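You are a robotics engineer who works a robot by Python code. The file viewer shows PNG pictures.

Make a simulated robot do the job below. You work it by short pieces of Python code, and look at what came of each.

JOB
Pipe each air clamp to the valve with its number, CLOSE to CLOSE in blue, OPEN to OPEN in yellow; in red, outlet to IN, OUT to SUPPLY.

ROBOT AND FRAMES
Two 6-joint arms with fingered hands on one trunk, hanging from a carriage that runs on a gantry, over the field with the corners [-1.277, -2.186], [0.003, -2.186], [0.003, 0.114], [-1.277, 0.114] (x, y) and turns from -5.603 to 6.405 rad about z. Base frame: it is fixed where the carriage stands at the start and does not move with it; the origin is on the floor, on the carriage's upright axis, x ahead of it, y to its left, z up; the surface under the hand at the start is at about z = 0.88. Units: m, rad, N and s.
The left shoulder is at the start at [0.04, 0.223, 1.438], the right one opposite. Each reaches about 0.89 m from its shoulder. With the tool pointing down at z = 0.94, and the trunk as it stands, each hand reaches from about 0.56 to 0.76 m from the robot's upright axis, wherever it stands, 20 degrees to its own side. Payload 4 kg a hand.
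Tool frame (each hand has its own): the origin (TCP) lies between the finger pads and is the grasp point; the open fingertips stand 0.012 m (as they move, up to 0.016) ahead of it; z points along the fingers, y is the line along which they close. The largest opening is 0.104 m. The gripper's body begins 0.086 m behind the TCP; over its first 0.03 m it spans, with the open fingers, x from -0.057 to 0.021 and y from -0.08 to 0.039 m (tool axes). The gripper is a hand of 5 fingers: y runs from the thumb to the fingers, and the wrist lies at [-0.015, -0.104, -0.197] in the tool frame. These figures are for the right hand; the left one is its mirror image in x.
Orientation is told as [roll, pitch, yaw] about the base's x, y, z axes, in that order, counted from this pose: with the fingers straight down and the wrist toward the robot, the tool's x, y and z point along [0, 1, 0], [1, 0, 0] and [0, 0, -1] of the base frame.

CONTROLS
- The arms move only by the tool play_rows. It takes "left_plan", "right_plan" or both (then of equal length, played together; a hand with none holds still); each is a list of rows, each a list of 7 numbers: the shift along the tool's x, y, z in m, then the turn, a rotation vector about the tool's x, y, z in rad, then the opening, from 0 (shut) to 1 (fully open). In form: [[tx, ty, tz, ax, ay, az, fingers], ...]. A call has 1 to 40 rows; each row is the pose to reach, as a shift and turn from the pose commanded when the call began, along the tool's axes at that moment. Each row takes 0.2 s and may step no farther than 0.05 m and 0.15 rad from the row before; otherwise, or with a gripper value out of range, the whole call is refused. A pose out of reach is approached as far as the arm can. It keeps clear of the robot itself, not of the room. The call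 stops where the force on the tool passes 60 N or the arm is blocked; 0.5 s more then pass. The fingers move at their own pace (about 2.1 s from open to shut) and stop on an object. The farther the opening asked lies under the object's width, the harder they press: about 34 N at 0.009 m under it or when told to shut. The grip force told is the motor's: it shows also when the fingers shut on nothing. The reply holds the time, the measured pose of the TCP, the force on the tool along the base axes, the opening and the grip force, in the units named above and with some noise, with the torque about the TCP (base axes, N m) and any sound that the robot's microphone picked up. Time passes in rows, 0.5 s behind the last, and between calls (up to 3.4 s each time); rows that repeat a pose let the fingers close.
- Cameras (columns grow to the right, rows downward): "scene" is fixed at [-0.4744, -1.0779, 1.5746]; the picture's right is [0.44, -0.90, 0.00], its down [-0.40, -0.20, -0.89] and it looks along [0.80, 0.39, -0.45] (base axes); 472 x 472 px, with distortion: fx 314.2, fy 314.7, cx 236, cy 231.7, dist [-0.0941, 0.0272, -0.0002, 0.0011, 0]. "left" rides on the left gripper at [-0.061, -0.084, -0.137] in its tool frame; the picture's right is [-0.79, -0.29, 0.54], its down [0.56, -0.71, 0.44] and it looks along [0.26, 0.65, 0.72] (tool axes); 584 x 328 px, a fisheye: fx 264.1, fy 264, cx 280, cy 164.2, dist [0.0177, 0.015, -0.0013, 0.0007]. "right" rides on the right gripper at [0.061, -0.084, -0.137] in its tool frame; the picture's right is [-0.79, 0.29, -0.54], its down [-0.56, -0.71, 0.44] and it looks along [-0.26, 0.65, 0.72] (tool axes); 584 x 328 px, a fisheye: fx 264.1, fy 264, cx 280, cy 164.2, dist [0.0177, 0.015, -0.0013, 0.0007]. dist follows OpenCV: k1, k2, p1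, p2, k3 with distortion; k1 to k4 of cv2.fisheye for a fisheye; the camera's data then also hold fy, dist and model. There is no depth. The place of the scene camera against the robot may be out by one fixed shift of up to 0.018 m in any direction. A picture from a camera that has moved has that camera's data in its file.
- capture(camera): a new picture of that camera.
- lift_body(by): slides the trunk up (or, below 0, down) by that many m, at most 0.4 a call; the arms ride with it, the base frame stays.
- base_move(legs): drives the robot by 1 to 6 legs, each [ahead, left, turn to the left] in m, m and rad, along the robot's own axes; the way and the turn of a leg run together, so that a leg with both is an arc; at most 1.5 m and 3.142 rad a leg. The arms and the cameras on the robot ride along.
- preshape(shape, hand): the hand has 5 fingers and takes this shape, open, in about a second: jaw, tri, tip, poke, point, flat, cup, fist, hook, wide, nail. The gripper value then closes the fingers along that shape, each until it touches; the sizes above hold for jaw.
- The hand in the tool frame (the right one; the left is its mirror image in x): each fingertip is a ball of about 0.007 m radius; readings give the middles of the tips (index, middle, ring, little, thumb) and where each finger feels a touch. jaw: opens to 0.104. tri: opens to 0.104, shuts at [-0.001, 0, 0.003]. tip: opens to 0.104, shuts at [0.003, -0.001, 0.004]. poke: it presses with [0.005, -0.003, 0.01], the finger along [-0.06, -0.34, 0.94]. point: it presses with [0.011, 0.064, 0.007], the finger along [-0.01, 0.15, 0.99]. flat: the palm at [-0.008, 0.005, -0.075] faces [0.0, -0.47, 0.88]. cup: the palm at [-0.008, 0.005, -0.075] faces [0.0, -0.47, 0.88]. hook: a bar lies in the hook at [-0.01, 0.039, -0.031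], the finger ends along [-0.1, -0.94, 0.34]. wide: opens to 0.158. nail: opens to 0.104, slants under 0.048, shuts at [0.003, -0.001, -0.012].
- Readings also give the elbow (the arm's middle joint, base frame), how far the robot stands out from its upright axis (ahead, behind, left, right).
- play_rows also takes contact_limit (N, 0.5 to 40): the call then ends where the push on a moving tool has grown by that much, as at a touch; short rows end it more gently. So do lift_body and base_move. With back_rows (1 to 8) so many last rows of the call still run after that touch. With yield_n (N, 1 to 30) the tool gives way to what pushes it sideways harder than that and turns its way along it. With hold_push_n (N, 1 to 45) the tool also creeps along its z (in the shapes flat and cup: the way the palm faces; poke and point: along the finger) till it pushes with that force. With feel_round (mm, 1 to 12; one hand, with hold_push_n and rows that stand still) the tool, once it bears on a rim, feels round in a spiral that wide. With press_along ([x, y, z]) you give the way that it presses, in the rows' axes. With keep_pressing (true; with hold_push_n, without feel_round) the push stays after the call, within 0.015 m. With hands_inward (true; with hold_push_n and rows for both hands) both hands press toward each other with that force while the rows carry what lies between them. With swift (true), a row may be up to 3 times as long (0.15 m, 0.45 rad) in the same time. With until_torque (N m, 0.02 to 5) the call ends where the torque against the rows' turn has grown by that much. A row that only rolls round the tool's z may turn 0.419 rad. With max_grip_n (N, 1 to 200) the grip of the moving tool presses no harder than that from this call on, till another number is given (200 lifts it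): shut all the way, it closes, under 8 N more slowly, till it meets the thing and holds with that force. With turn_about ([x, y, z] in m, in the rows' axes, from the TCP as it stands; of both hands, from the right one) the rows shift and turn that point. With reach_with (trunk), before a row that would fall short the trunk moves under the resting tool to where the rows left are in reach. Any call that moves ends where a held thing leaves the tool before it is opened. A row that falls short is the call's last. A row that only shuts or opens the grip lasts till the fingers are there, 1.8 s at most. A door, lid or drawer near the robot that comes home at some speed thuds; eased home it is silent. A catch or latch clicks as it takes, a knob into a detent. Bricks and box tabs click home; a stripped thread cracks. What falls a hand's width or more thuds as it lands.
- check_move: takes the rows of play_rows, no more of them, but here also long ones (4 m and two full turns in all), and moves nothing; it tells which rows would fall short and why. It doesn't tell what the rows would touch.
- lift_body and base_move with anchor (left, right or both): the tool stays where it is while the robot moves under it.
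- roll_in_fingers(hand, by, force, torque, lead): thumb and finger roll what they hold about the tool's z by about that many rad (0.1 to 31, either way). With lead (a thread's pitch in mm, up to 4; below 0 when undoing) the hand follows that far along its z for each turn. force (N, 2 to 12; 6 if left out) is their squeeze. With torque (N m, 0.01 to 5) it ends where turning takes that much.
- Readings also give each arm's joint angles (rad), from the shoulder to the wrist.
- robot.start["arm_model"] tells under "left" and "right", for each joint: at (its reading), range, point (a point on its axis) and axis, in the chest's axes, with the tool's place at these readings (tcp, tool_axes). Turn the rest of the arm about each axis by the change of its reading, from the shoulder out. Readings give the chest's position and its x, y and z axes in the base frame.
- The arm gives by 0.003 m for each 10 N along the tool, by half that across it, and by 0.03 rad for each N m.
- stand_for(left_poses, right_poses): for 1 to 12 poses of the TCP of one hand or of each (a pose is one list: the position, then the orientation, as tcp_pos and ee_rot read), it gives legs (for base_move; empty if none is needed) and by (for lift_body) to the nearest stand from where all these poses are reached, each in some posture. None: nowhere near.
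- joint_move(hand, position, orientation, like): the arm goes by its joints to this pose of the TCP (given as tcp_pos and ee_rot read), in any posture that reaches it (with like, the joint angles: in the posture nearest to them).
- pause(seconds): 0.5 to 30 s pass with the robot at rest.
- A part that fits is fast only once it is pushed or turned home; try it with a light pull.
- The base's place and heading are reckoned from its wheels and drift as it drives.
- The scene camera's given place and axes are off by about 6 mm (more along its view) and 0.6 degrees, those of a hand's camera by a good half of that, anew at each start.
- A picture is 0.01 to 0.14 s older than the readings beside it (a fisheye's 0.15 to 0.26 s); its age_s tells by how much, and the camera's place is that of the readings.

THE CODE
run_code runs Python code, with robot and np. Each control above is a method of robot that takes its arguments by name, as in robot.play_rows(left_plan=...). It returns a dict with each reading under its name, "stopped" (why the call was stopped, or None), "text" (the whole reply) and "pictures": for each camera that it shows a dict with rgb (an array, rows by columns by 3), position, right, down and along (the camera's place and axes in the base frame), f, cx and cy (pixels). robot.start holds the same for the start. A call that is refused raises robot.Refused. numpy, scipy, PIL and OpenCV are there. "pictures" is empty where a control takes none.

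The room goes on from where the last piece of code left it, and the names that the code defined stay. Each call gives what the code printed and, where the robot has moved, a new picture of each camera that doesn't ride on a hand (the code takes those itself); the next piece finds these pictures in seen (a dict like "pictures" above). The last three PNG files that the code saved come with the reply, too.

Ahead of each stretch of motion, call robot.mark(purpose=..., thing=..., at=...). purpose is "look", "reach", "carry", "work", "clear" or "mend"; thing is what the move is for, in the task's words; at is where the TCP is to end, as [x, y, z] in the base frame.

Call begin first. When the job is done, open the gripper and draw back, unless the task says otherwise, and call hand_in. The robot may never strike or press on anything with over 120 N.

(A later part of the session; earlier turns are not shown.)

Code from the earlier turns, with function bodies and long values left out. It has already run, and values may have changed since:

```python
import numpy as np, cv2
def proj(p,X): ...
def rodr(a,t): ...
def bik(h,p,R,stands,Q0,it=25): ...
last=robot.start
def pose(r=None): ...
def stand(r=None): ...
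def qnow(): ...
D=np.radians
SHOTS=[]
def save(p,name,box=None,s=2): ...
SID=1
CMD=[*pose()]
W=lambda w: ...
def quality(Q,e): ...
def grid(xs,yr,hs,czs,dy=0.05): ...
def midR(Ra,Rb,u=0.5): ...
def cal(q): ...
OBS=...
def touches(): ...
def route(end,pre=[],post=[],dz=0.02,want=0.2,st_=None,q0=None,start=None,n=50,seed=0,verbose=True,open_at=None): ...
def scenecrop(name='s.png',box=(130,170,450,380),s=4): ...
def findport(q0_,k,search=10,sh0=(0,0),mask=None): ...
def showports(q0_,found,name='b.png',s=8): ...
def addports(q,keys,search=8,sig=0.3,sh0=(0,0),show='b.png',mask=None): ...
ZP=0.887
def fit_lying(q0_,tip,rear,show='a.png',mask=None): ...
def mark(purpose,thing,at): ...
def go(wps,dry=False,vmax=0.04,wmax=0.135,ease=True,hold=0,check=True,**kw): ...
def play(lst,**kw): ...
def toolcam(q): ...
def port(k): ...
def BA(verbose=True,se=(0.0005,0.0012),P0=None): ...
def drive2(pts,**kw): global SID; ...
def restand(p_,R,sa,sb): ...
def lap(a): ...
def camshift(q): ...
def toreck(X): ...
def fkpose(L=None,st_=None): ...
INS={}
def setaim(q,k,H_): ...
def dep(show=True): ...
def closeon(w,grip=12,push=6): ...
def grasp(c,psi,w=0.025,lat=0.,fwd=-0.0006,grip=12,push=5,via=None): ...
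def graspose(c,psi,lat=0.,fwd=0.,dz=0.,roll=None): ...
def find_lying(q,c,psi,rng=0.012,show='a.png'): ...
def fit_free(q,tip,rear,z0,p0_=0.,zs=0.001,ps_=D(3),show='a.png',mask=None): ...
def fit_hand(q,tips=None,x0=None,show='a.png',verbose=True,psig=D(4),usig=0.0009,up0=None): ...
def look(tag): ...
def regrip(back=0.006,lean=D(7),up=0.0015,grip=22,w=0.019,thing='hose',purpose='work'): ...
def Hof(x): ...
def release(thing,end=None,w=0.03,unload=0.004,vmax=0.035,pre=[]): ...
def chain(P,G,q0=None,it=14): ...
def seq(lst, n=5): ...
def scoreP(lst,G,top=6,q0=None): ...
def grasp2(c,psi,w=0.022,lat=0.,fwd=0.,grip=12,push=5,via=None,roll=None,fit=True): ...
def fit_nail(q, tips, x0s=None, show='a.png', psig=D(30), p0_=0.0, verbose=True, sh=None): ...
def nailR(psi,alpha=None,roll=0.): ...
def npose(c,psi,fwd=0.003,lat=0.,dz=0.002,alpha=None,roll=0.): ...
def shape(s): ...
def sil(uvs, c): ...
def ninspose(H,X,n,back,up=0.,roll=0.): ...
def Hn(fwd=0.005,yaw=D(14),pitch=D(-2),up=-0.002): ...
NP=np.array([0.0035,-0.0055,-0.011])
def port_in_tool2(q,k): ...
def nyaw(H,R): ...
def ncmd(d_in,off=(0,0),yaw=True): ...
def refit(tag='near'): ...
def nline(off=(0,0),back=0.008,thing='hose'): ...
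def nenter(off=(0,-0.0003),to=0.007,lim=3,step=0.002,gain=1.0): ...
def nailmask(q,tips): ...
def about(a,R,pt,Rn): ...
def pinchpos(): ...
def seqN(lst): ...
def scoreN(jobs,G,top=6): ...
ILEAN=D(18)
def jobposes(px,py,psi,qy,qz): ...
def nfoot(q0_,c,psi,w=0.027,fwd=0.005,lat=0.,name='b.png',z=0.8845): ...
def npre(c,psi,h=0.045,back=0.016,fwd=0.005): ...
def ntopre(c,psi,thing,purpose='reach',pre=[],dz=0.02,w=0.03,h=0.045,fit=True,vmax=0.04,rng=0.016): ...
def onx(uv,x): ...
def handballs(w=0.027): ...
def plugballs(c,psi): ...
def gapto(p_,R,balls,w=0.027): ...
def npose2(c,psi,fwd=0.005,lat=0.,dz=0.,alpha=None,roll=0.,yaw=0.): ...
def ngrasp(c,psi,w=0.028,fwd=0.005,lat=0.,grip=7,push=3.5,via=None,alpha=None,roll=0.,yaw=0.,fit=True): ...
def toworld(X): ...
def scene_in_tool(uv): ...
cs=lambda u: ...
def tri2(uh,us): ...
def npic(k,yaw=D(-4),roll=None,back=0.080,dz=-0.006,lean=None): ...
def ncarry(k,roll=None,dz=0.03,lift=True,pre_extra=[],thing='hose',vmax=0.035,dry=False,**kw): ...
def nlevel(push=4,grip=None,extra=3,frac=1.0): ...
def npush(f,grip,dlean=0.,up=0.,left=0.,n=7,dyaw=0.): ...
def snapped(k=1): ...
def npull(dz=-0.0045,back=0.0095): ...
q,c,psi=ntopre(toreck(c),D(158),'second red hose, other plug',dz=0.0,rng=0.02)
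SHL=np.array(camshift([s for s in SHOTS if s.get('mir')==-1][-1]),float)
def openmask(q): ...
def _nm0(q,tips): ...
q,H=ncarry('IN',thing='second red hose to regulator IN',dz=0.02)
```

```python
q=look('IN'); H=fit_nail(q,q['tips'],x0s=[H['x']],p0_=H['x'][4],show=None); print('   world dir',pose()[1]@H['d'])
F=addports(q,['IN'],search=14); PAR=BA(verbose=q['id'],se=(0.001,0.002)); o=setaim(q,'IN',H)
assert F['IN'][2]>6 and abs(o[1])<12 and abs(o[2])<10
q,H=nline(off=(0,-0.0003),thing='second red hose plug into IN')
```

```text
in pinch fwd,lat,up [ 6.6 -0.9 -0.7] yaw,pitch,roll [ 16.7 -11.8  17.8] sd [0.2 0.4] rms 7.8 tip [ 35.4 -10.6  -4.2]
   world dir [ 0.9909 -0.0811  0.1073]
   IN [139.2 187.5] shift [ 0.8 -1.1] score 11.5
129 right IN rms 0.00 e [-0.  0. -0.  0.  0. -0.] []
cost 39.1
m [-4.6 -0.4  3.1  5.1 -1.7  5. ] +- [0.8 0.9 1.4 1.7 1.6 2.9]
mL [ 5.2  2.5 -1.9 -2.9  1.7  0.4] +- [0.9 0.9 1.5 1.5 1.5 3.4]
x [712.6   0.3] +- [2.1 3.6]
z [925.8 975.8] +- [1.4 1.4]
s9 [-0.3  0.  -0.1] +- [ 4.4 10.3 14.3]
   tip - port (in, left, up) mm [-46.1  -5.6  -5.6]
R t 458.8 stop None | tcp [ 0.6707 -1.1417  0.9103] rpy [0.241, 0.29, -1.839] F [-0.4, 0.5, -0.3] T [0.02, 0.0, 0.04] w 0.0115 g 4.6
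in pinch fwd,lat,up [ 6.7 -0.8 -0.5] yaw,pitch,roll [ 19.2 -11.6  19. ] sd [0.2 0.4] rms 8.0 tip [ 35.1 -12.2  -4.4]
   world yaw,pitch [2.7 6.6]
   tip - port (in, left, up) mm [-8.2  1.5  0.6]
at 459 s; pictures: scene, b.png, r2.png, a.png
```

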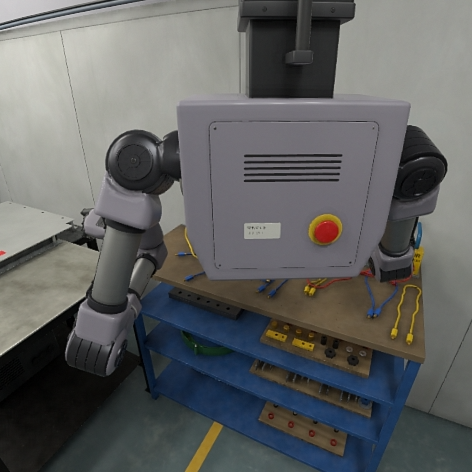

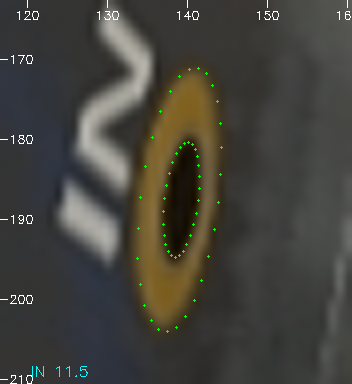

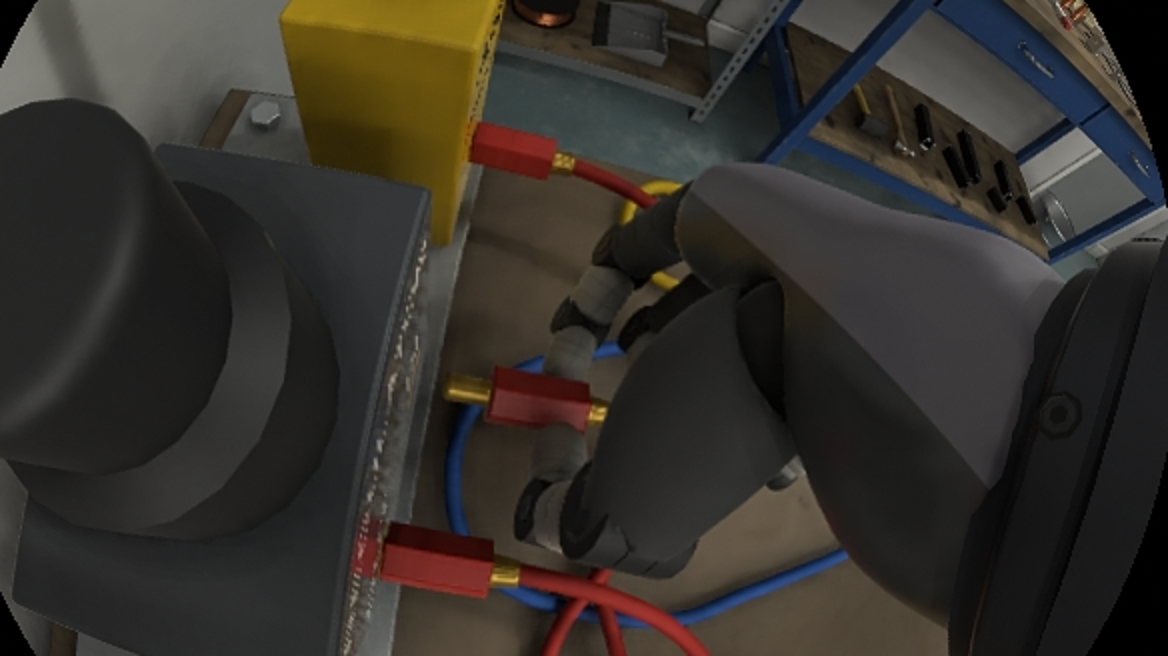

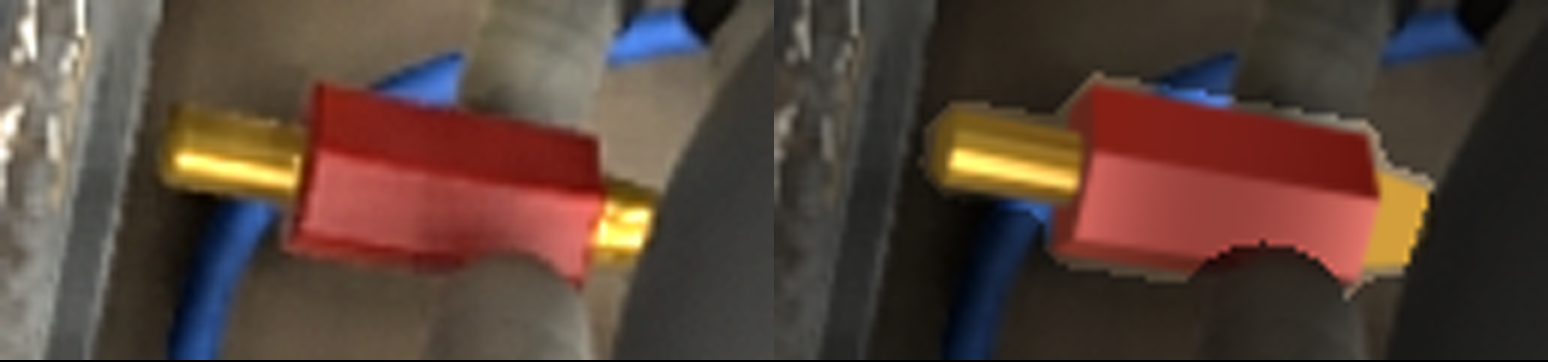

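```python
def nenter(off=(0,-0.0003),to=0.007,lim=2.5,step=0.002,gain=1.0,yawgain=0.6):
    o=dep(False)/1000; nn=INS['n']; Hh=INS['H']; y,_=nyaw(Hh,CMD[1]); R=rodr(INS['z'],-y*yawgain)@CMD[1]; p1,_=about(CMD[0],CMD[1],Hh['tip'],R)
    p1=p1+gain*((off[0]-o[1])*INS['l']+(off[1]-o[2])*INS['z']); N=int(np.ceil((to-o[0])/step))
    play([(p1+nn*(to-o[0])*i/N,R,0.0) for i in range(1,N+1)],contact_limit=lim); return dep()
def ndepth():
    t=np.array(last['right_fingertips']); f,Rf=fkpose(st_=INS['st']); v=f+Rf@(t[0]+t[4])/2-INS['X']; F_=-np.array(last['right_ft_force'])@INS['n']
    d=(v@INS['n']+0.0272+INS['H']['x'][0])*1000-0.2*F_; print('   depth ~%.1f mm at %.1f N'%(d,F_)); return d
o=nenter(); pinchpos()
if o[0]>1.5:
    nlevel(grip=9,extra=2); d=ndepth()
    if d>2: npush(11,16,dlean=D(-3),up=0.001); d=ndepth()
q=look('p'); save(q,'r2.png')
```

```text
R t 461.1 stop stopped in row 8 (right hand): the force on the tool changed by as much as was asked; the commanded pose now lies on the row's line, as far along as the tool got | tcp [ 0.6823 -1.1439  0.9103] rpy [0.241, 0.291, -1.867] F [-1.7, 1.4, 0.3] T [-0.02, 0.01, 0.02] w 0.0106 g 6.5
    stopped in row 8 (right hand) : the force on the tool changed by as much as was asked; the commanded pose now lies on the row's line, as far along as the tool got
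   tip - port (in, left, up) mm [ 4.   0.1 -1.8]
   pinch - port: by TCP [-30.9   1.3  -3.9] by joints [-30.1  -0.1  -5. ] tips x [6.5 0.3]
   rise 5.5 side 0.5
R t 462.6 stop None | tcp [ 0.6839 -1.143   0.9148] rpy [0.24, 0.29, -1.867] F [-3.5, 0.7, -0.3] T [0.02, -0.04, 0.0] w 0.0103 g 9.0
    right_mean force : [-3.35, 0.18, -1.14]
   pinch - port: by TCP [-28.8   2.6   0.9] by joints [-27.3  -0.    1.7] tips x [7.3 0.3]
   depth ~5.8 mm at 3.5 N
R t 464.2 stop None | tcp [ 0.686  -1.144   0.9138] rpy [0.187, 0.268, -1.888] F [-7.9, 0.4, -0.8] T [0.01, -0.1, -0.06] w 0.01 g 16.2
    right_mean force : [-6.84, -0.65, -0.52]
   pinch - port: by TCP [-27.4   1.1   1.1] by joints [-23.9  -1.6   2.5] tips x [ 7.1 -1.4]
   depth ~8.3 mm at 7.9 N
at 464 s; pictures: scene, r2.png
```

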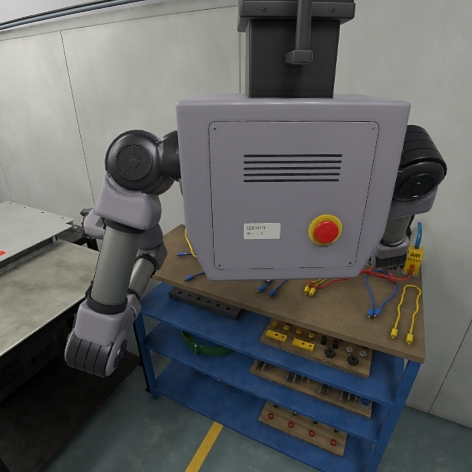

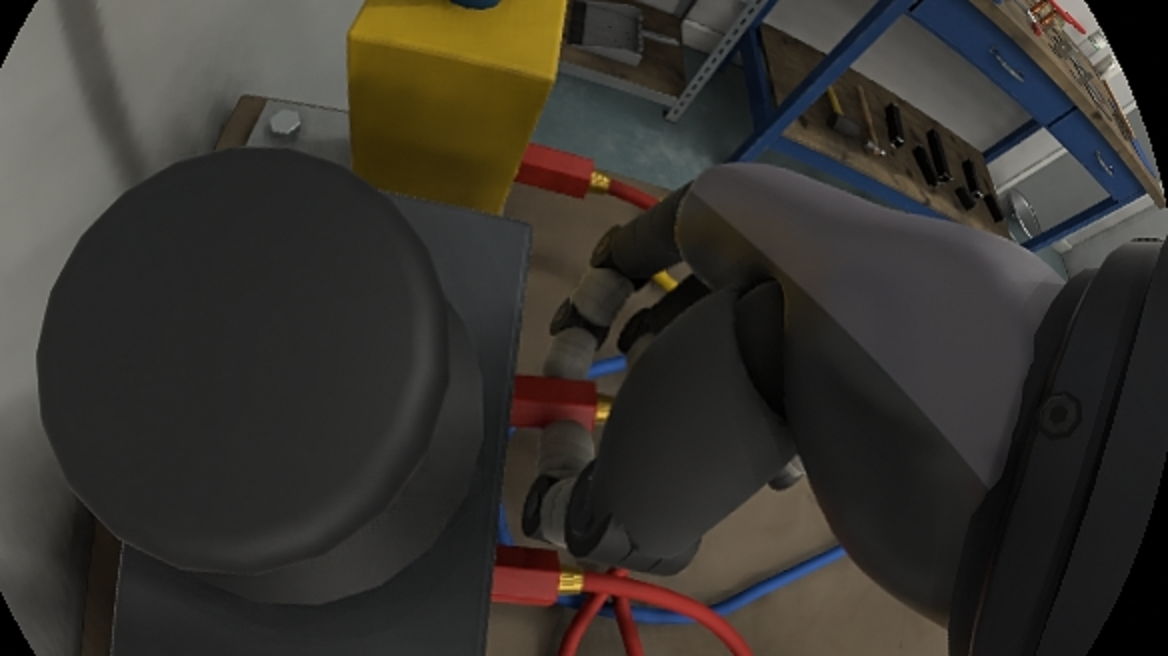

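```python
def nhome(f=20,grip=24,up=0.0008):
    npush(f,grip,up=up,n=7); ndepth()
    if not snapped():
        Fm=np.array(last['right_mean force']); npush(f+2,grip+2,up=float(np.clip(Fm@INS['z']*0.0006+0.0004,-0.002,0.003)),left=float(np.clip(Fm@INS['l']*0.0006,-0.002,0.002)),n=7); ndepth()
    if snapped():
        npull(); return True
    return False
print(nhome())
```

```text
R t 465.9 stop None | tcp [ 0.6902 -1.1442  0.9126] rpy [0.182, 0.265, -1.892] F [-16.8, 0.8, -0.5] T [-0.01, -0.22, -0.13] w 0.0095 g 24.1
    right_mean force : [-16.71, -0.03, -0.26]
   pinch - port: by TCP [-23.3   0.7  -0.3] by joints [-19.5  -1.4   1.3] tips x [ 7.1 -1.4]
   depth ~11.0 mm at 16.8 N
R t 467.4 stop None | tcp [ 0.6941 -1.1443  0.9128] rpy [0.182, 0.265, -1.893] F [-19.3, -0.4, -0.8] T [0.08, -0.25, -0.16] w 0.0086 g 26.0
    right_mean force : [-18.56, -0.62, -1.23]
   pinch - port: by TCP [-21.5  -0.1  -0.1] by joints [-17.3  -2.4   1.3] tips x [ 7.1 -4.9]
   depth ~12.7 mm at 19.3 N
False
at 467 s; pictures: scene
```

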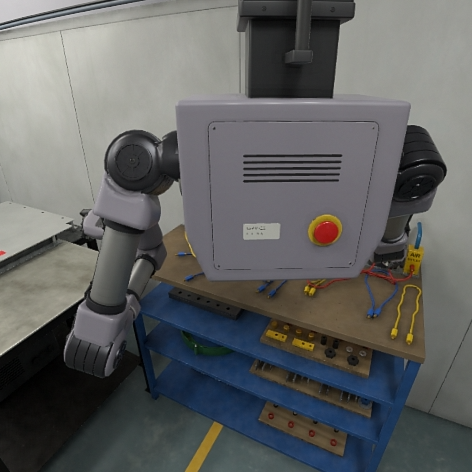

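```python
npush(21,27,dyaw=D(-7),up=-0.0004,n=7); ndepth(); touches(); q=look('p'); save(q,'r2.png')
if snapped(): npull()
```

```text
R t 469.1 stop None | tcp [ 0.6984 -1.1435  0.9107] rpy [0.182, 0.271, -2.009] F [-18.2, 0.6, -1.0] T [0.0, -0.24, -0.13] w 0.0079 g 27.2
    right_mean force : [-15.97, -0.04, -1.47]
    heard : snap
   pinch - port: by TCP [-17.9   1.5  -2.3] by joints [-13.2  -0.7   0.7] tips x [ 7.1 -5.9]
   depth ~17.0 mm at 18.2 N
tips tool [ 0.0071  0.0099 -0.013  -0.0059 -0.0102 -0.0153] world [ 0.6969 -1.1575  0.9216  0.6932 -1.1344  0.9269]
  touch 0 [0.0051, 0.0063, -0.0136] rel [-0.002  -0.0036 -0.0006] world [ 0.6965 -1.1535  0.9228]
  touch 4 [-0.004, -0.0053, -0.0141] rel [0.0019 0.0049 0.0012] world [ 0.6932 -1.1393  0.9248]
R t 470.0 stop None | tcp [ 0.6983 -1.1426  0.9113] rpy [0.192, 0.275, -2.004] F [-2.3, -0.5, -0.3] T [0.02, -0.01, -0.05] w 0.0079 g 27.1
    right_mean force : [-2.57, -0.11, 0.0]
   pinch - port: by TCP [-17.7   2.3  -1.6] by joints [-17.5  -0.8  -0.3] tips x [ 7.1 -5. ]
at 470 s; pictures: scene, r2.png
```

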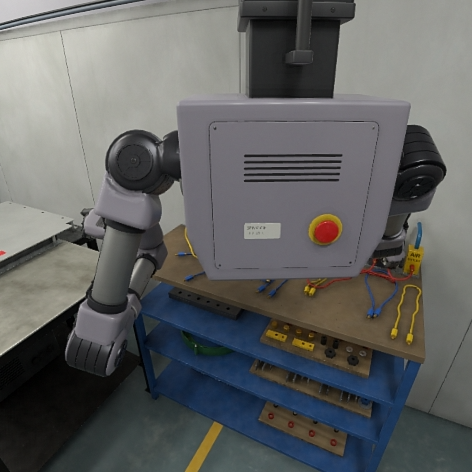

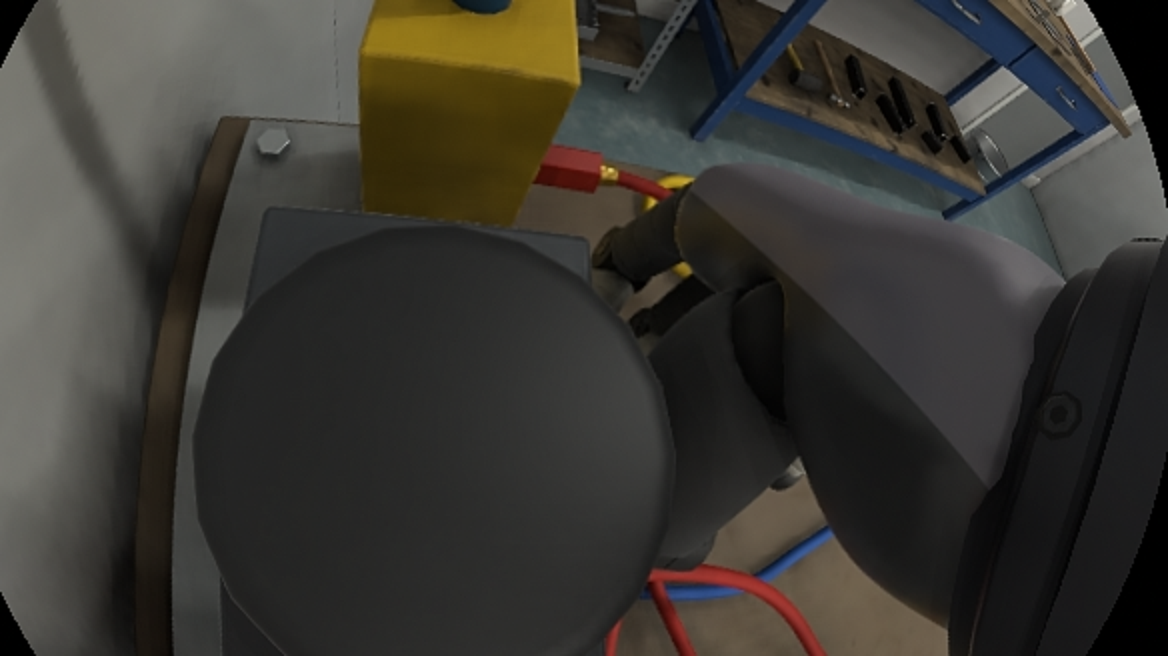

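```python
a,R=CMD[0].copy(),CMD[1].copy(); nn=INS['n']; play([(a-nn*0.003,R,0.0)]+[(a-nn*0.006,R,0.0)]*3); pinchpos()
def npull(dz=-0.0045,back=0.0135):
    a,R=CMD[0].copy(),CMD[1].copy(); nn=INS['n']; f=min(1.2,(-np.array(last['right_ft_force'])@nn+5)/21)
    play([(a+(-nn*back+[0,0,dz])*f*u,R,0.0) for u in (0.4,0.8,1,1,1)]); return pinchpos()
NROLL=D(2)
G=np.vstack([stand()[None],grid([-0.005],(-1.1,-0.8),(0.4,0.5,0.6,0.7),(1.438,1.41),0.025)])
m=scoreN([(0.355,-1.195,153,-1.016,0.9258)],G,6); m=scoreN([(0.355,-1.195,153,-1.016,0.9258)],G[:1])
```

```text
R t 471.0 stop None | tcp [ 0.6971 -1.1415  0.9126] rpy [0.193, 0.278, -2.001] F [6.8, 0.3, -1.4] T [0.01, 0.1, 0.0] w 0.007 g 27.0
    right_mean force : [7.4, 0.17, -1.27]
   pinch - port: by TCP [-17.7   3.9  -1.2] by joints [-19.   -0.7  -1.1] tips x [ 7.1 -3.6]
[-0.005 -1.075  0.7    1.41 ] 0.09 [0.09 0.2  0.11]
[-0.005 -1.05   0.7    1.438] 0.07 [0.07 0.26 0.09]
[-0.005 -1.     0.6    1.438] 0.03 [0.03 0.23 0.1 ]
[-0.005 -1.     0.5    1.41 ] 0.02 [0.02 0.25 0.03]
[-0.005 -1.05   0.6    1.41 ] -0.0 [ 0.16  0.21 -0.  ]
[-0.005 -0.95   0.4    1.41 ] -0.1 [-0.1   0.22 -0.  ]
[-0.0054 -0.9215  0.48    1.4368] -0.49 [-0.49 -0.    0.13]
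at 471 s; pictures: scene
```

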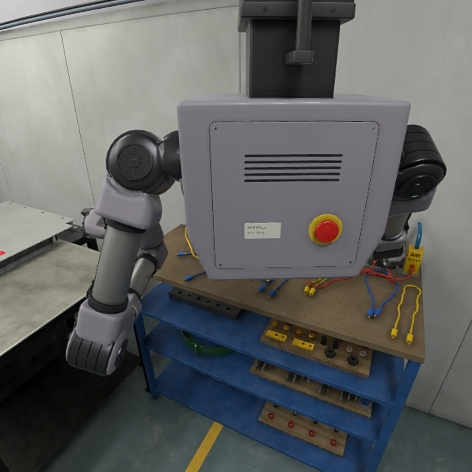

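```python
def chainG(PG,G,q0=None):
    # PG: list of (P[n,3],R[n,3,3]) per stand
    Q=np.tile(qnow() if q0 is None else q0,(len(G),1)); m=[]
    for i,(p_,R_) in enumerate(PG):
        Q,e=bik('right',p_,R_,G,Q,30 if i==0 else 14); m.append(quality(Q,e))
    return np.array(m),Q
def moved(p_,R,G,s0=None):
    s0=stand() if s0 is None else s0; o=[restand(p_,R,s0,g) for g in G]; return np.array([x[0] for x in o]),np.array([x[1] for x in o])
def between(A,B,n=8,dz=0.015):
    out=[]; Wt=np.array([-0.015,-0.104,-0.197])*0.5
    for u in np.linspace(0,1,n+1)[1:]:
        Rr=np.array([midR(Ra,B[1],u) for Ra in A[1]]); w=(A[0]+A[1]@Wt)*(1-u)+(B[0]+B[1]@Wt)*u; out.append((w-Rr@Wt+[0,0,dz*np.sin(np.pi*u)],Rr))
    return out
def cands(yc,xs=(-0.005,-0.06,-0.12),hs=(0.3,0.4,0.5,0.6,0.7),span=(-0.05,0.5)):
    s=stand(); return np.vstack([s[None],grid(xs,(yc+span[0],yc+span[1]),sorted(set(hs)|{round(s[2],3)}),(1.438,),0.035)])
def show_(G,m,extra=None,top=5):
    s=stand(); d=np.hypot(G[:,0]-s[0],G[:,1]-s[1])+0.4*np.abs(G[:,2]-s[2]); sc=np.minimum(m,0.32)-0.3*d+0.06*(d<1e-6)+(0 if extra is None else extra); o=np.argsort(-sc)[:top]
    for i in o: print('  ',G[i],'q %.2f'%m[i],'sc %.2f'%sc[i])
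    print('   here %.2f'%m[0]); return G[o[0]]
def plan_pick(c,psi,yaw=0.,start=None,q0=None,**kw):
    G=cands(c[1],**kw); A=moved(*(start or CMD),G); pre=npre(c,psi+yaw); g=npose2(c,psi,0.006,yaw=yaw); T=lambda x:(np.tile(x[0],(len(G),1)),np.tile(x[1],(len(G),1,1)))
    Rl=nailR(psi+yaw-D(20)); m,Q=chainG([A]+between(A,pre)+[T(g),T((g[0]+[0.02,0,0.06],Rl))],G,q0); return show_(G,m.min(0),-3*np.maximum(0,A[0][:,0]-0.60))
def plan_ins(k,start=None,roll=None,q0=None,anchor=None,**kw):
    X,n=port(k); G=cands(X[1],xs=(-0.005,),span=(0.0,0.45),**kw); A=moved(*(start or CMD),G); pic=npic(k,roll=roll); fin=npic(k,yaw=D(-10),roll=roll,back=0.014,dz=0,lean=ILEAN-D(4)); T=lambda x:(np.tile(x[0],(len(G),1)),np.tile(x[1],(len(G),1,1)))
    m,Q=chainG([A]+between(A,pic)+[T(fin)],G,q0); ex=-3*np.maximum(0,A[0][:,0]-0.58)
    if anchor is not None: ex=ex-3*np.maximum(0,np.linalg.norm(A[0][:,:2]-anchor,axis=1)-0.40)
    return show_(G,m.min(0),ex)
e=(np.array([0.56,-1.15,1.0]),nailR(D(30),D(14),D(5)),W(0.03))
q=release('second red hose in IN',e,unload=0.005)
cY=toreck([0.353,-1.195,ZP]); g=plan_pick(cY,D(178),D(-27))
```

```text
rows 10 max err 0.0000 min margin 0.18 max dq 0.22 end q [-0.04  0.38  1.91 -0.15 -1.81  1.87]
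R t 474.0 stop None | tcp [ 0.5701 -1.1498  1.0044] rpy [0.221, 0.144, -1.315] F [0.3, 1.3, -0.2] T [-0.02, 0.01, 0.04] w 0.0313 g 0.0
   [-0.06  -0.965  0.478  1.438] q 0.20 sc 0.18
   [-0.005 -0.965  0.4    1.438] q 0.20 sc 0.18
   [-0.005 -1.     0.478  1.438] q 0.20 sc 0.18
   [-0.005 -0.93   0.3    1.438] q 0.20 sc 0.17
   [-0.06  -0.93   0.4    1.438] q 0.20 sc 0.17
   here -0.48
at 474 s; pictures: scene, r2.png
```

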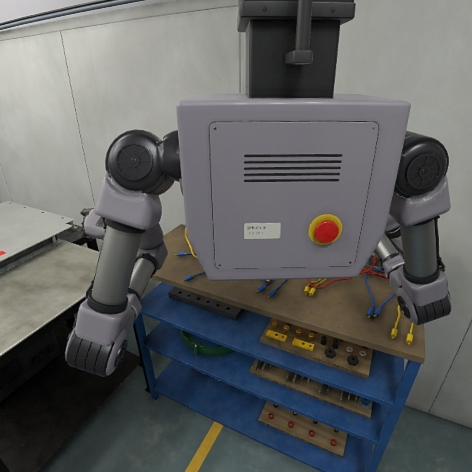

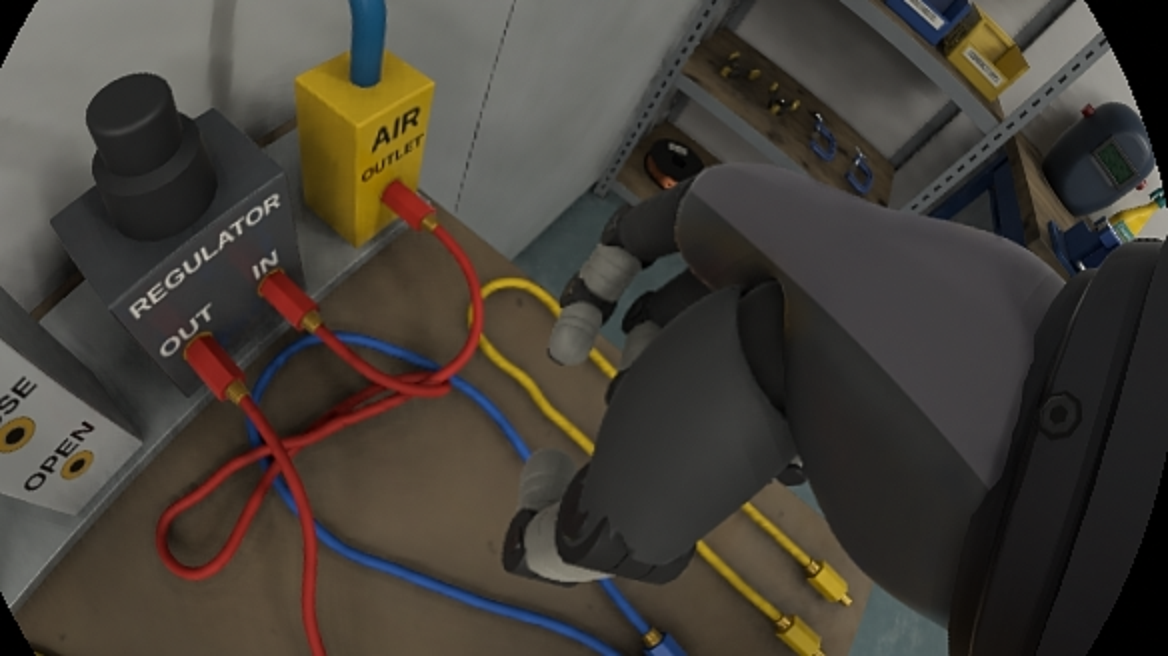

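```python
save(q,'s.png',(60,150,260,300),6); qB4=q
mark('reach','yellow hose for clamp 3, left plug',cY); drive2([(-0.005,-1.01,0.478)])
def ntopre(c,psi,thing,purpose='reach',pre=[],dz=0.02,w=0.03,h=0.045,fit=True,vmax=0.04,rng=0.016,yaw=0.):
    pg,Rg=npre(c,psi+yaw,h); wps=route((pg,Rg,W(w)),pre=pre,dz=dz)
    mark(purpose,thing,npose(c,psi)[0]); go(wps,hold=2,wmax=0.14,vmax=vmax)
    q=look('pre'); save(q,'r2.png')
    if not fit: return q
    c,psi=find_lying(q,c,psi,rng=rng); nfoot(q,c,psi); return q,c,psi
q,c,psi=ntopre(toreck([0.353,-1.193,ZP]),D(177),'yellow hose for clamp 3, left plug',dz=0.0,rng=0.018,yaw=D(-27))
```

```text
R t 475.3 stop None | tcp [ 0.5711 -1.2382  1.0051] rpy [0.218, 0.152, -1.318] F [0.1, -0.5, 0.1] T [0.01, -0.01, 0.02] w 0.0313 g 0.0
stand [-0.0072 -1.0093  0.484   1.4374]
route [0. 0. 0. 0. 0. 0.] q min 0.22 len 0.22 rows 18 clear 0.130
rows 17 max err 0.0000 min margin 0.23 max dq 0.18 end q [-0.83  0.81  2.17  0.62 -0.6   0.17]
R t 480.0 stop None | tcp [ 0.3754 -1.2011  0.922 ] rpy [0.163, 0.049, 0.77] F [0.0, 0.8, 0.9] T [-0.01, 0.02, -0.05] w 0.0313 g 0.1
    right_mean force : [0.07, -0.24, -0.09]
lying [ 0.3514 -1.1876] dz -0.2 psi,pitch,roll [173.6  -0.6  29. ] rms 4.8
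at 480 s; pictures: scene, r2.png, a.png, b.png
```

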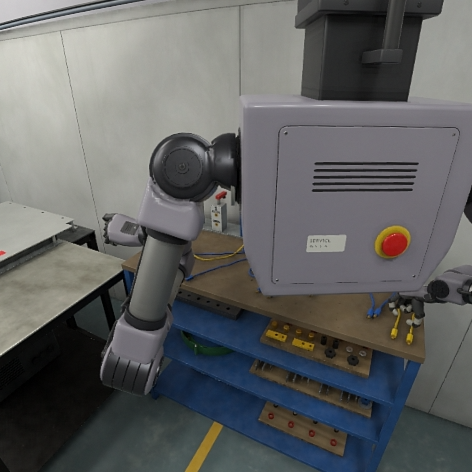

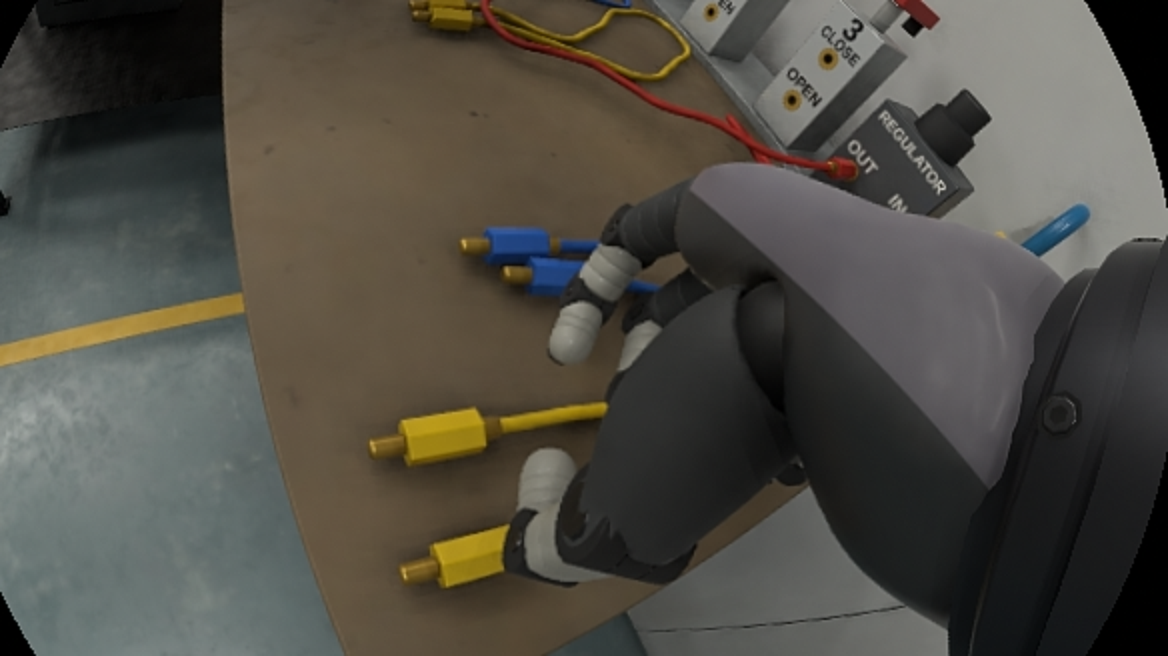

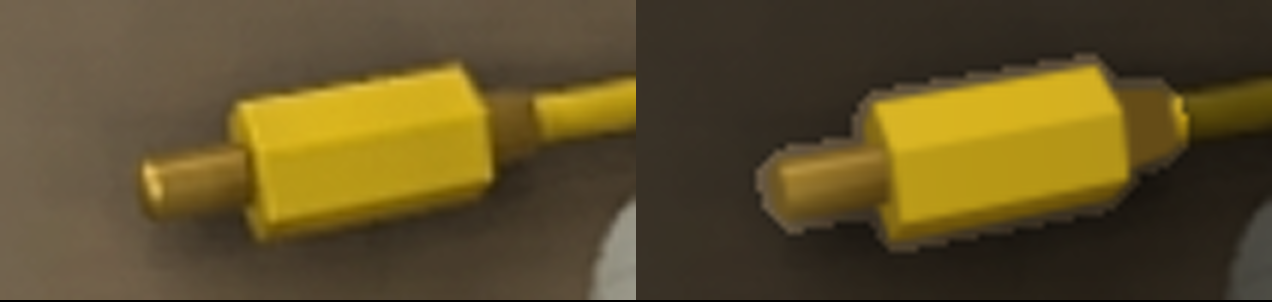

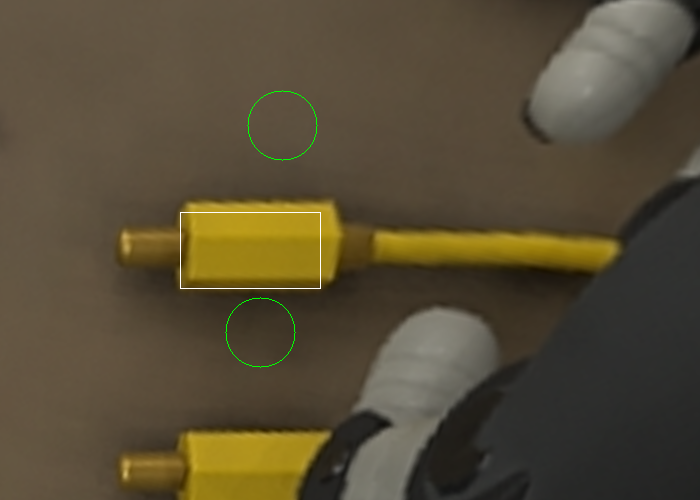

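```python
def handballs(w=0.027):
    o=(w-0.0315)/2; L=[]
    def seg(a,b,ra,rb):
        for u in np.linspace(0,1,6): L.append((*(np.array(a)+(np.array(b)-a)*u),ra+(rb-ra)*u))
    IP=[-0.001,-0.047-o*0.9,-0.018]; DIP=[0.010,0.041+o*0.9,-0.0135]; PIP=[0.012,0.057+o*0.6,-0.031]
    seg([0.001,-0.0244-o,-0.0128],IP,0.007,0.009); seg(IP,[-0.003,-0.045-o*0.4,-0.047],0.009,0.013); seg([-0.003,-0.045-o*0.4,-0.047],[0,-0.025,-0.071],0.014,0.02)
    seg([0.008,0.0221+o,-0.0118],DIP,0.0065,0.0075); seg(DIP,PIP,0.0075,0.009); seg([-0.009,0.005,-0.031],[-0.010,0.036,-0.026],0.008,0.009); return np.array(L)
c2,ps2=fit_lying(q,(402/2,574/2),(512/2,549/2),show=None)
for yw in (-15,-20,-25,-30): print(yw,[np.round(gapto(*npose2(c,psi,f,dz=-0.002,yaw=D(yw)),plugballs(c2,ps2),0.028)*1000,1) for f in (0.004,0.0055,0.007)])
```

```text
lying [ 0.3465 -1.2311] dz 0.1 psi,pitch,roll [174.3  -0.9  22.5] rms 5.2
-15 [np.float64(-8.7), np.float64(-9.0), np.float64(-9.0)]
-20 [np.float64(-6.4), np.float64(-7.0), np.float64(-7.5)]
-25 [np.float64(-3.4), np.float64(-4.3), np.float64(-5.0)]
-30 [np.float64(-0.1), np.float64(-1.1), np.float64(-1.9)]
at 480 s; pictures: none, as the robot has not moved
```

```python
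def nlift(psi,to=None,dpsi=D(-25),z=0.955,thing='hose',at=None,adv=0.025):
    a,R=CMD[0].copy(),CMD[1].copy(); Rl=nailR(psi+dpsi); pin_=a+R@NP
    tgt=np.r_[pin_[:2]+([adv,0.01] if to is None else np.array(to)-pin_[:2]),z]
    mark('carry',thing,at if at is not None else tgt); go([(a+[0,0,0.016],R,0.0),(tgt-Rl@NP,Rl,0.0)],vmax=0.025,wmax=0.14); touches(); assert last['right_width']>0.004
q,H=ngrasp(c,psi,w=0.029,fwd=0.005,yaw=D(-28),grip=11)
assert last['right_width']>0.006 and H['x'][2]>-0.002
nlift(psi-D(28),thing='yellow hose to clamp 3 OPEN',at=npic('c3O')[0]); g=plan_ins('c3O')
```

```text
rows 5 max err 0.0000 min margin 0.34 max dq 0.09 end q [-0.73  0.52  2.07  0.57 -0.69 -0.  ]
R t 481.5 stop None | tcp [ 0.3607 -1.1855  0.8749] rpy [0.165, 0.046, 0.696] F [0.3, -0.6, 0.1] T [0.01, -0.03, -0.02] w 0.0293 g 0.0
tips tool [ 0.0081  0.02   -0.0121 -0.0002 -0.0225 -0.0129] world [ 0.3727 -1.1677  0.8872  0.3454 -1.2013  0.8886]
  touch 0 [0.0031, 0.0171, -0.0055] rel [-0.005  -0.0029  0.0066] world [ 0.3726 -1.1727  0.88  ]
R t 483.6 stop None | tcp [ 0.3603 -1.1867  0.8737] rpy [0.167, 0.048, 0.695] F [0.3, 0.0, 0.3] T [-0.07, 0.05, 0.03] w 0.0135 g 10.9
    right_mean force : [0.18, 0.32, 1.89]
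tips tool [ 0.0069  0.0097 -0.0145 -0.0004 -0.0136 -0.0142] world [ 0.3655 -1.1766  0.8887  0.3521 -1.1971  0.8883]
  touch 0 [0.0051, 0.0072, -0.0139] rel [-0.0018 -0.0025  0.0006] world [ 0.3646 -1.1796  0.8879]
  touch 4 [0.0023, -0.0092, -0.0114] rel [0.0027 0.0044 0.0028] world [ 0.3534 -1.1919  0.8858]
in pinch fwd,lat,up [ 6.2 -0.6  1.8] yaw,pitch,roll [ 26.2 -12.1  10.8] sd [0.2 0.3] rms 6.2 tip [ 33.1 -16.   -9. ]
rows 6 max err 0.0000 min margin 0.26 max dq 0.22 end q [-0.75  0.46  2.25  0.12 -0.87  0.66]
R t 485.3 stop None | tcp [ 0.3862 -1.1781  0.9428] rpy [0.166, 0.05, 0.261] F [0.8, -0.3, 0.2] T [0.04, -0.01, 0.01] w 0.01 g 11.1
tips tool [ 0.007   0.01   -0.0116 -0.0007 -0.0134 -0.013 ] world [ 0.3952 -1.1705  0.9549  0.3746 -1.1841  0.9562]
  touch 0 [0.0051, 0.006, -0.013] rel [-0.0019 -0.004  -0.0014] world [ 0.3919 -1.1736  0.9561]
  touch 4 [0.0025, -0.0098, -0.0114] rel [0.0032 0.0036 0.0016] world [ 0.3772 -1.1799  0.9549]
   [-0.005  -0.8412  0.6     1.438 ] q 0.26 sc 0.20
   [-0.005  -0.8062  0.6     1.438 ] q 0.26 sc 0.19
   [-0.005  -0.7712  0.6     1.438 ] q 0.26 sc 0.18
   [-0.005  -0.8762  0.6     1.438 ] q 0.23 sc 0.17
   [-0.005  -0.7362  0.6     1.438 ] q 0.26 sc 0.17
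   here -0.24
at 485 s; pictures: scene, r2.png, a.png
```

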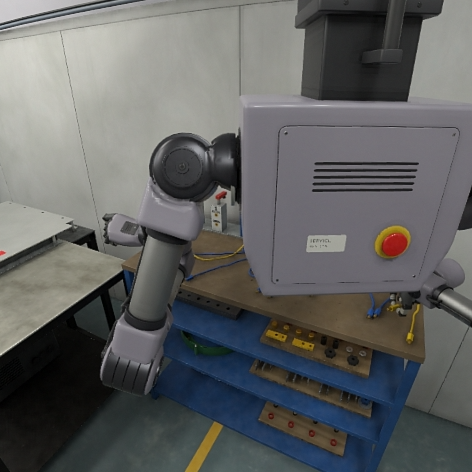

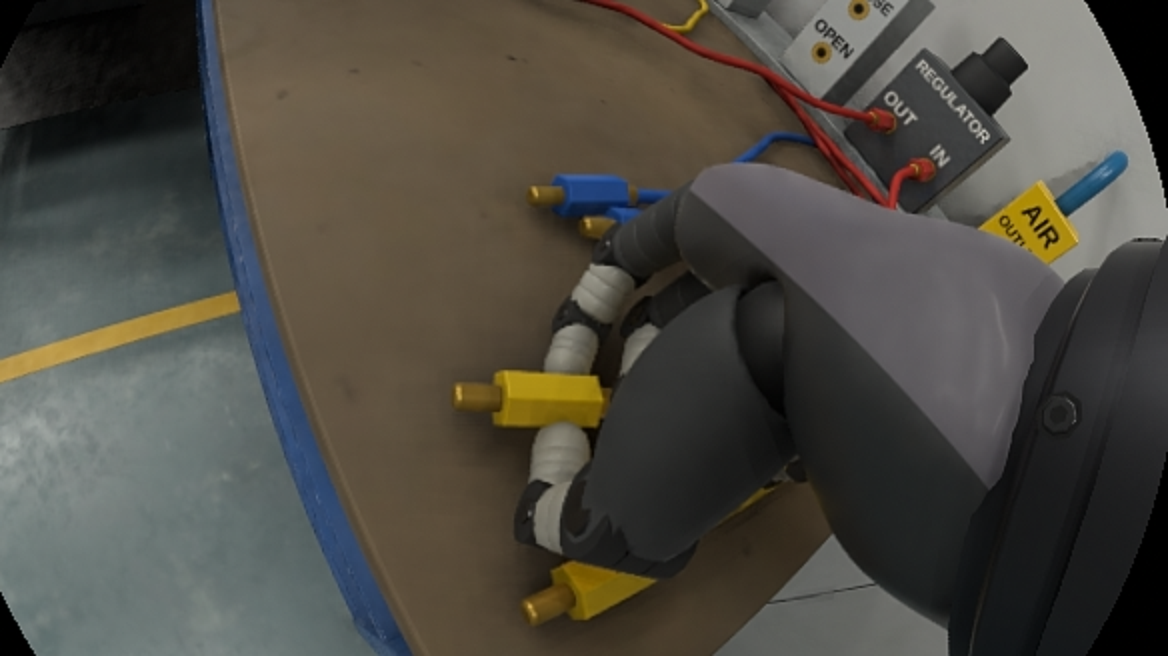

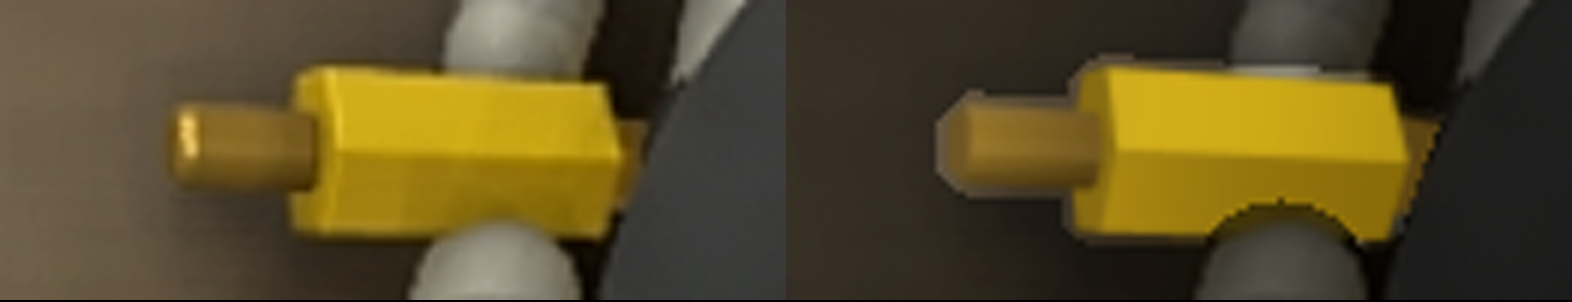

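```python
USED={'c2O','v2O','SUP','OUT','IN','AIR'}
ALLP=['c2O','c2C','c1O','c1C','v1O','v1C','v2O','v2C','v3O','v3C','v4O','v4C','SUP','c4O','c4C','c3O','c3C','OUT','IN','AIR']
def autoports(q,k,search=14):
    qc=cal(q); m=openmask(q); f0=findport(q,k,search); F={k:f0}
    for j in ALLP:
        if j==k or j in USED: continue
        X=port(j)[0]; v=X-qc['position']
        if v@qc['along']<0.03 or np.linalg.norm(v)>0.26: continue
        u=proj(qc,X)+f0[1]
        if not(12<u[0]<560 and 12<u[1]<316) or m[int(u[1]),int(u[0])]<0.5: continue
        f=findport(q,j,1,f0[1]*np.linalg.norm(port(k)[0]-qc['position'])/np.linalg.norm(v))
        if f[2]>0.55*f0[2] and np.abs(f[1]-f0[1]).max()<2.5+0.3*np.abs(f0[1]).max(): F[j]=f
    for j,v in F.items(): print('  ',j,np.round(v[0],1),'shift',np.round(v[1],1),'score %.1f'%v[2]); OBS.append((q,j,v[0],0.3))
    showports(q,F,'b.png'); return F
def naim(k,H):
    global PAR
    q=look(k); save(q,'r2.png'); x0=H['x']; H=fit_nail(q,q['tips'],x0s=[x0,x0+[0,0,0,0,0.08,0],x0-[0,0,0,0,0.08,0]],p0_=x0[4]); F=autoports(q,k); PAR=BA(verbose=False,se=(0.001,0.002)); o=setaim(q,k,H)
    print('   world yaw,pitch',np.round(np.degrees(nyaw(H,pose()[1])),1),'e',np.round(PAR['e%d'%q['id']]*1000,1),'stand',np.round(PAR['s%d'%SID]*1000,1)); assert F[k][2]>5.5 and abs(o[1])<14 and abs(o[2])<16
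    return q,H
drive2([(-0.008,-0.82,0.6)])
q,H=ncarry('c3O',lift=False,dz=0.02,thing='yellow hose to clamp 3 OPEN'); q,H=naim('c3O',H)
```

```text
R t 487.1 stop None | tcp [ 0.4006 -0.9432  0.9414] rpy [0.165, 0.05, 0.375] F [0.1, -0.3, -0.6] T [0.0, 0.02, 0.02] w 0.0099 g 11.0
stand [-0.0058 -0.8202  0.602   1.4381]
route [-0.02  0.01 -0.12 -0.03  0.02 -0.13] q min 0.27 len 0.25 rows 19 clear 0.022
rows 19 max err 0.0000 min margin 0.27 max dq 0.13 end q [ 0.2   0.32  1.28 -0.23 -1.74  2.51]
R t 492.0 stop None | tcp [ 0.6326 -1.0209  0.9083] rpy [0.29, 0.119, -1.906] F [-0.2, 0.2, 0.6] T [0.04, 0.0, 0.01] w 0.01 g 5.1
    right_mean force : [0.08, 0.47, -0.15]
tips tool [ 0.007   0.01   -0.0116  0.0002 -0.0145 -0.0126] world [ 0.632  -1.0329  0.9201  0.6336 -1.0075  0.9221]
  touch 0 [0.0056, 0.006, -0.0125] rel [-0.0014 -0.004  -0.0009] world [ 0.6318 -1.0286  0.9211]
  touch 4 [0.0026, -0.009, -0.0126] rel [0.0024 0.0055 0.    ] world [ 0.634  -1.0135  0.9221]
in pinch fwd,lat,up [ 5.  -0.6  0.6] yaw,pitch,roll [23.5 -9.  12.7] sd [0.3 0.4] rms 4.6 tip [ 33.1 -14.4  -7.7]
   world dir [0.9862 0.0573 0.1553]
in pinch fwd,lat,up [ 5.  -0.5  0.7] yaw,pitch,roll [23.4 -9.  12.7] sd [0.3 0.4] rms 4.6 tip [ 33.1 -14.5  -7.8]
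   c3O [139.8 190.4] shift [0.8 0.9] score 10.7
   c3C [115.5 139. ] shift [1.4 1.4] score 15.1
   tip - port (in, left, up) mm [-48.   -3.    1.3]
   world yaw,pitch [3.5 8.9] e [ 0.  -0.   0.4 -0.1  0.4  0. ] stand [ 0.3 -0.2 -0.2]
at 492 s; pictures: scene, r2.png, a.png, b.png
```

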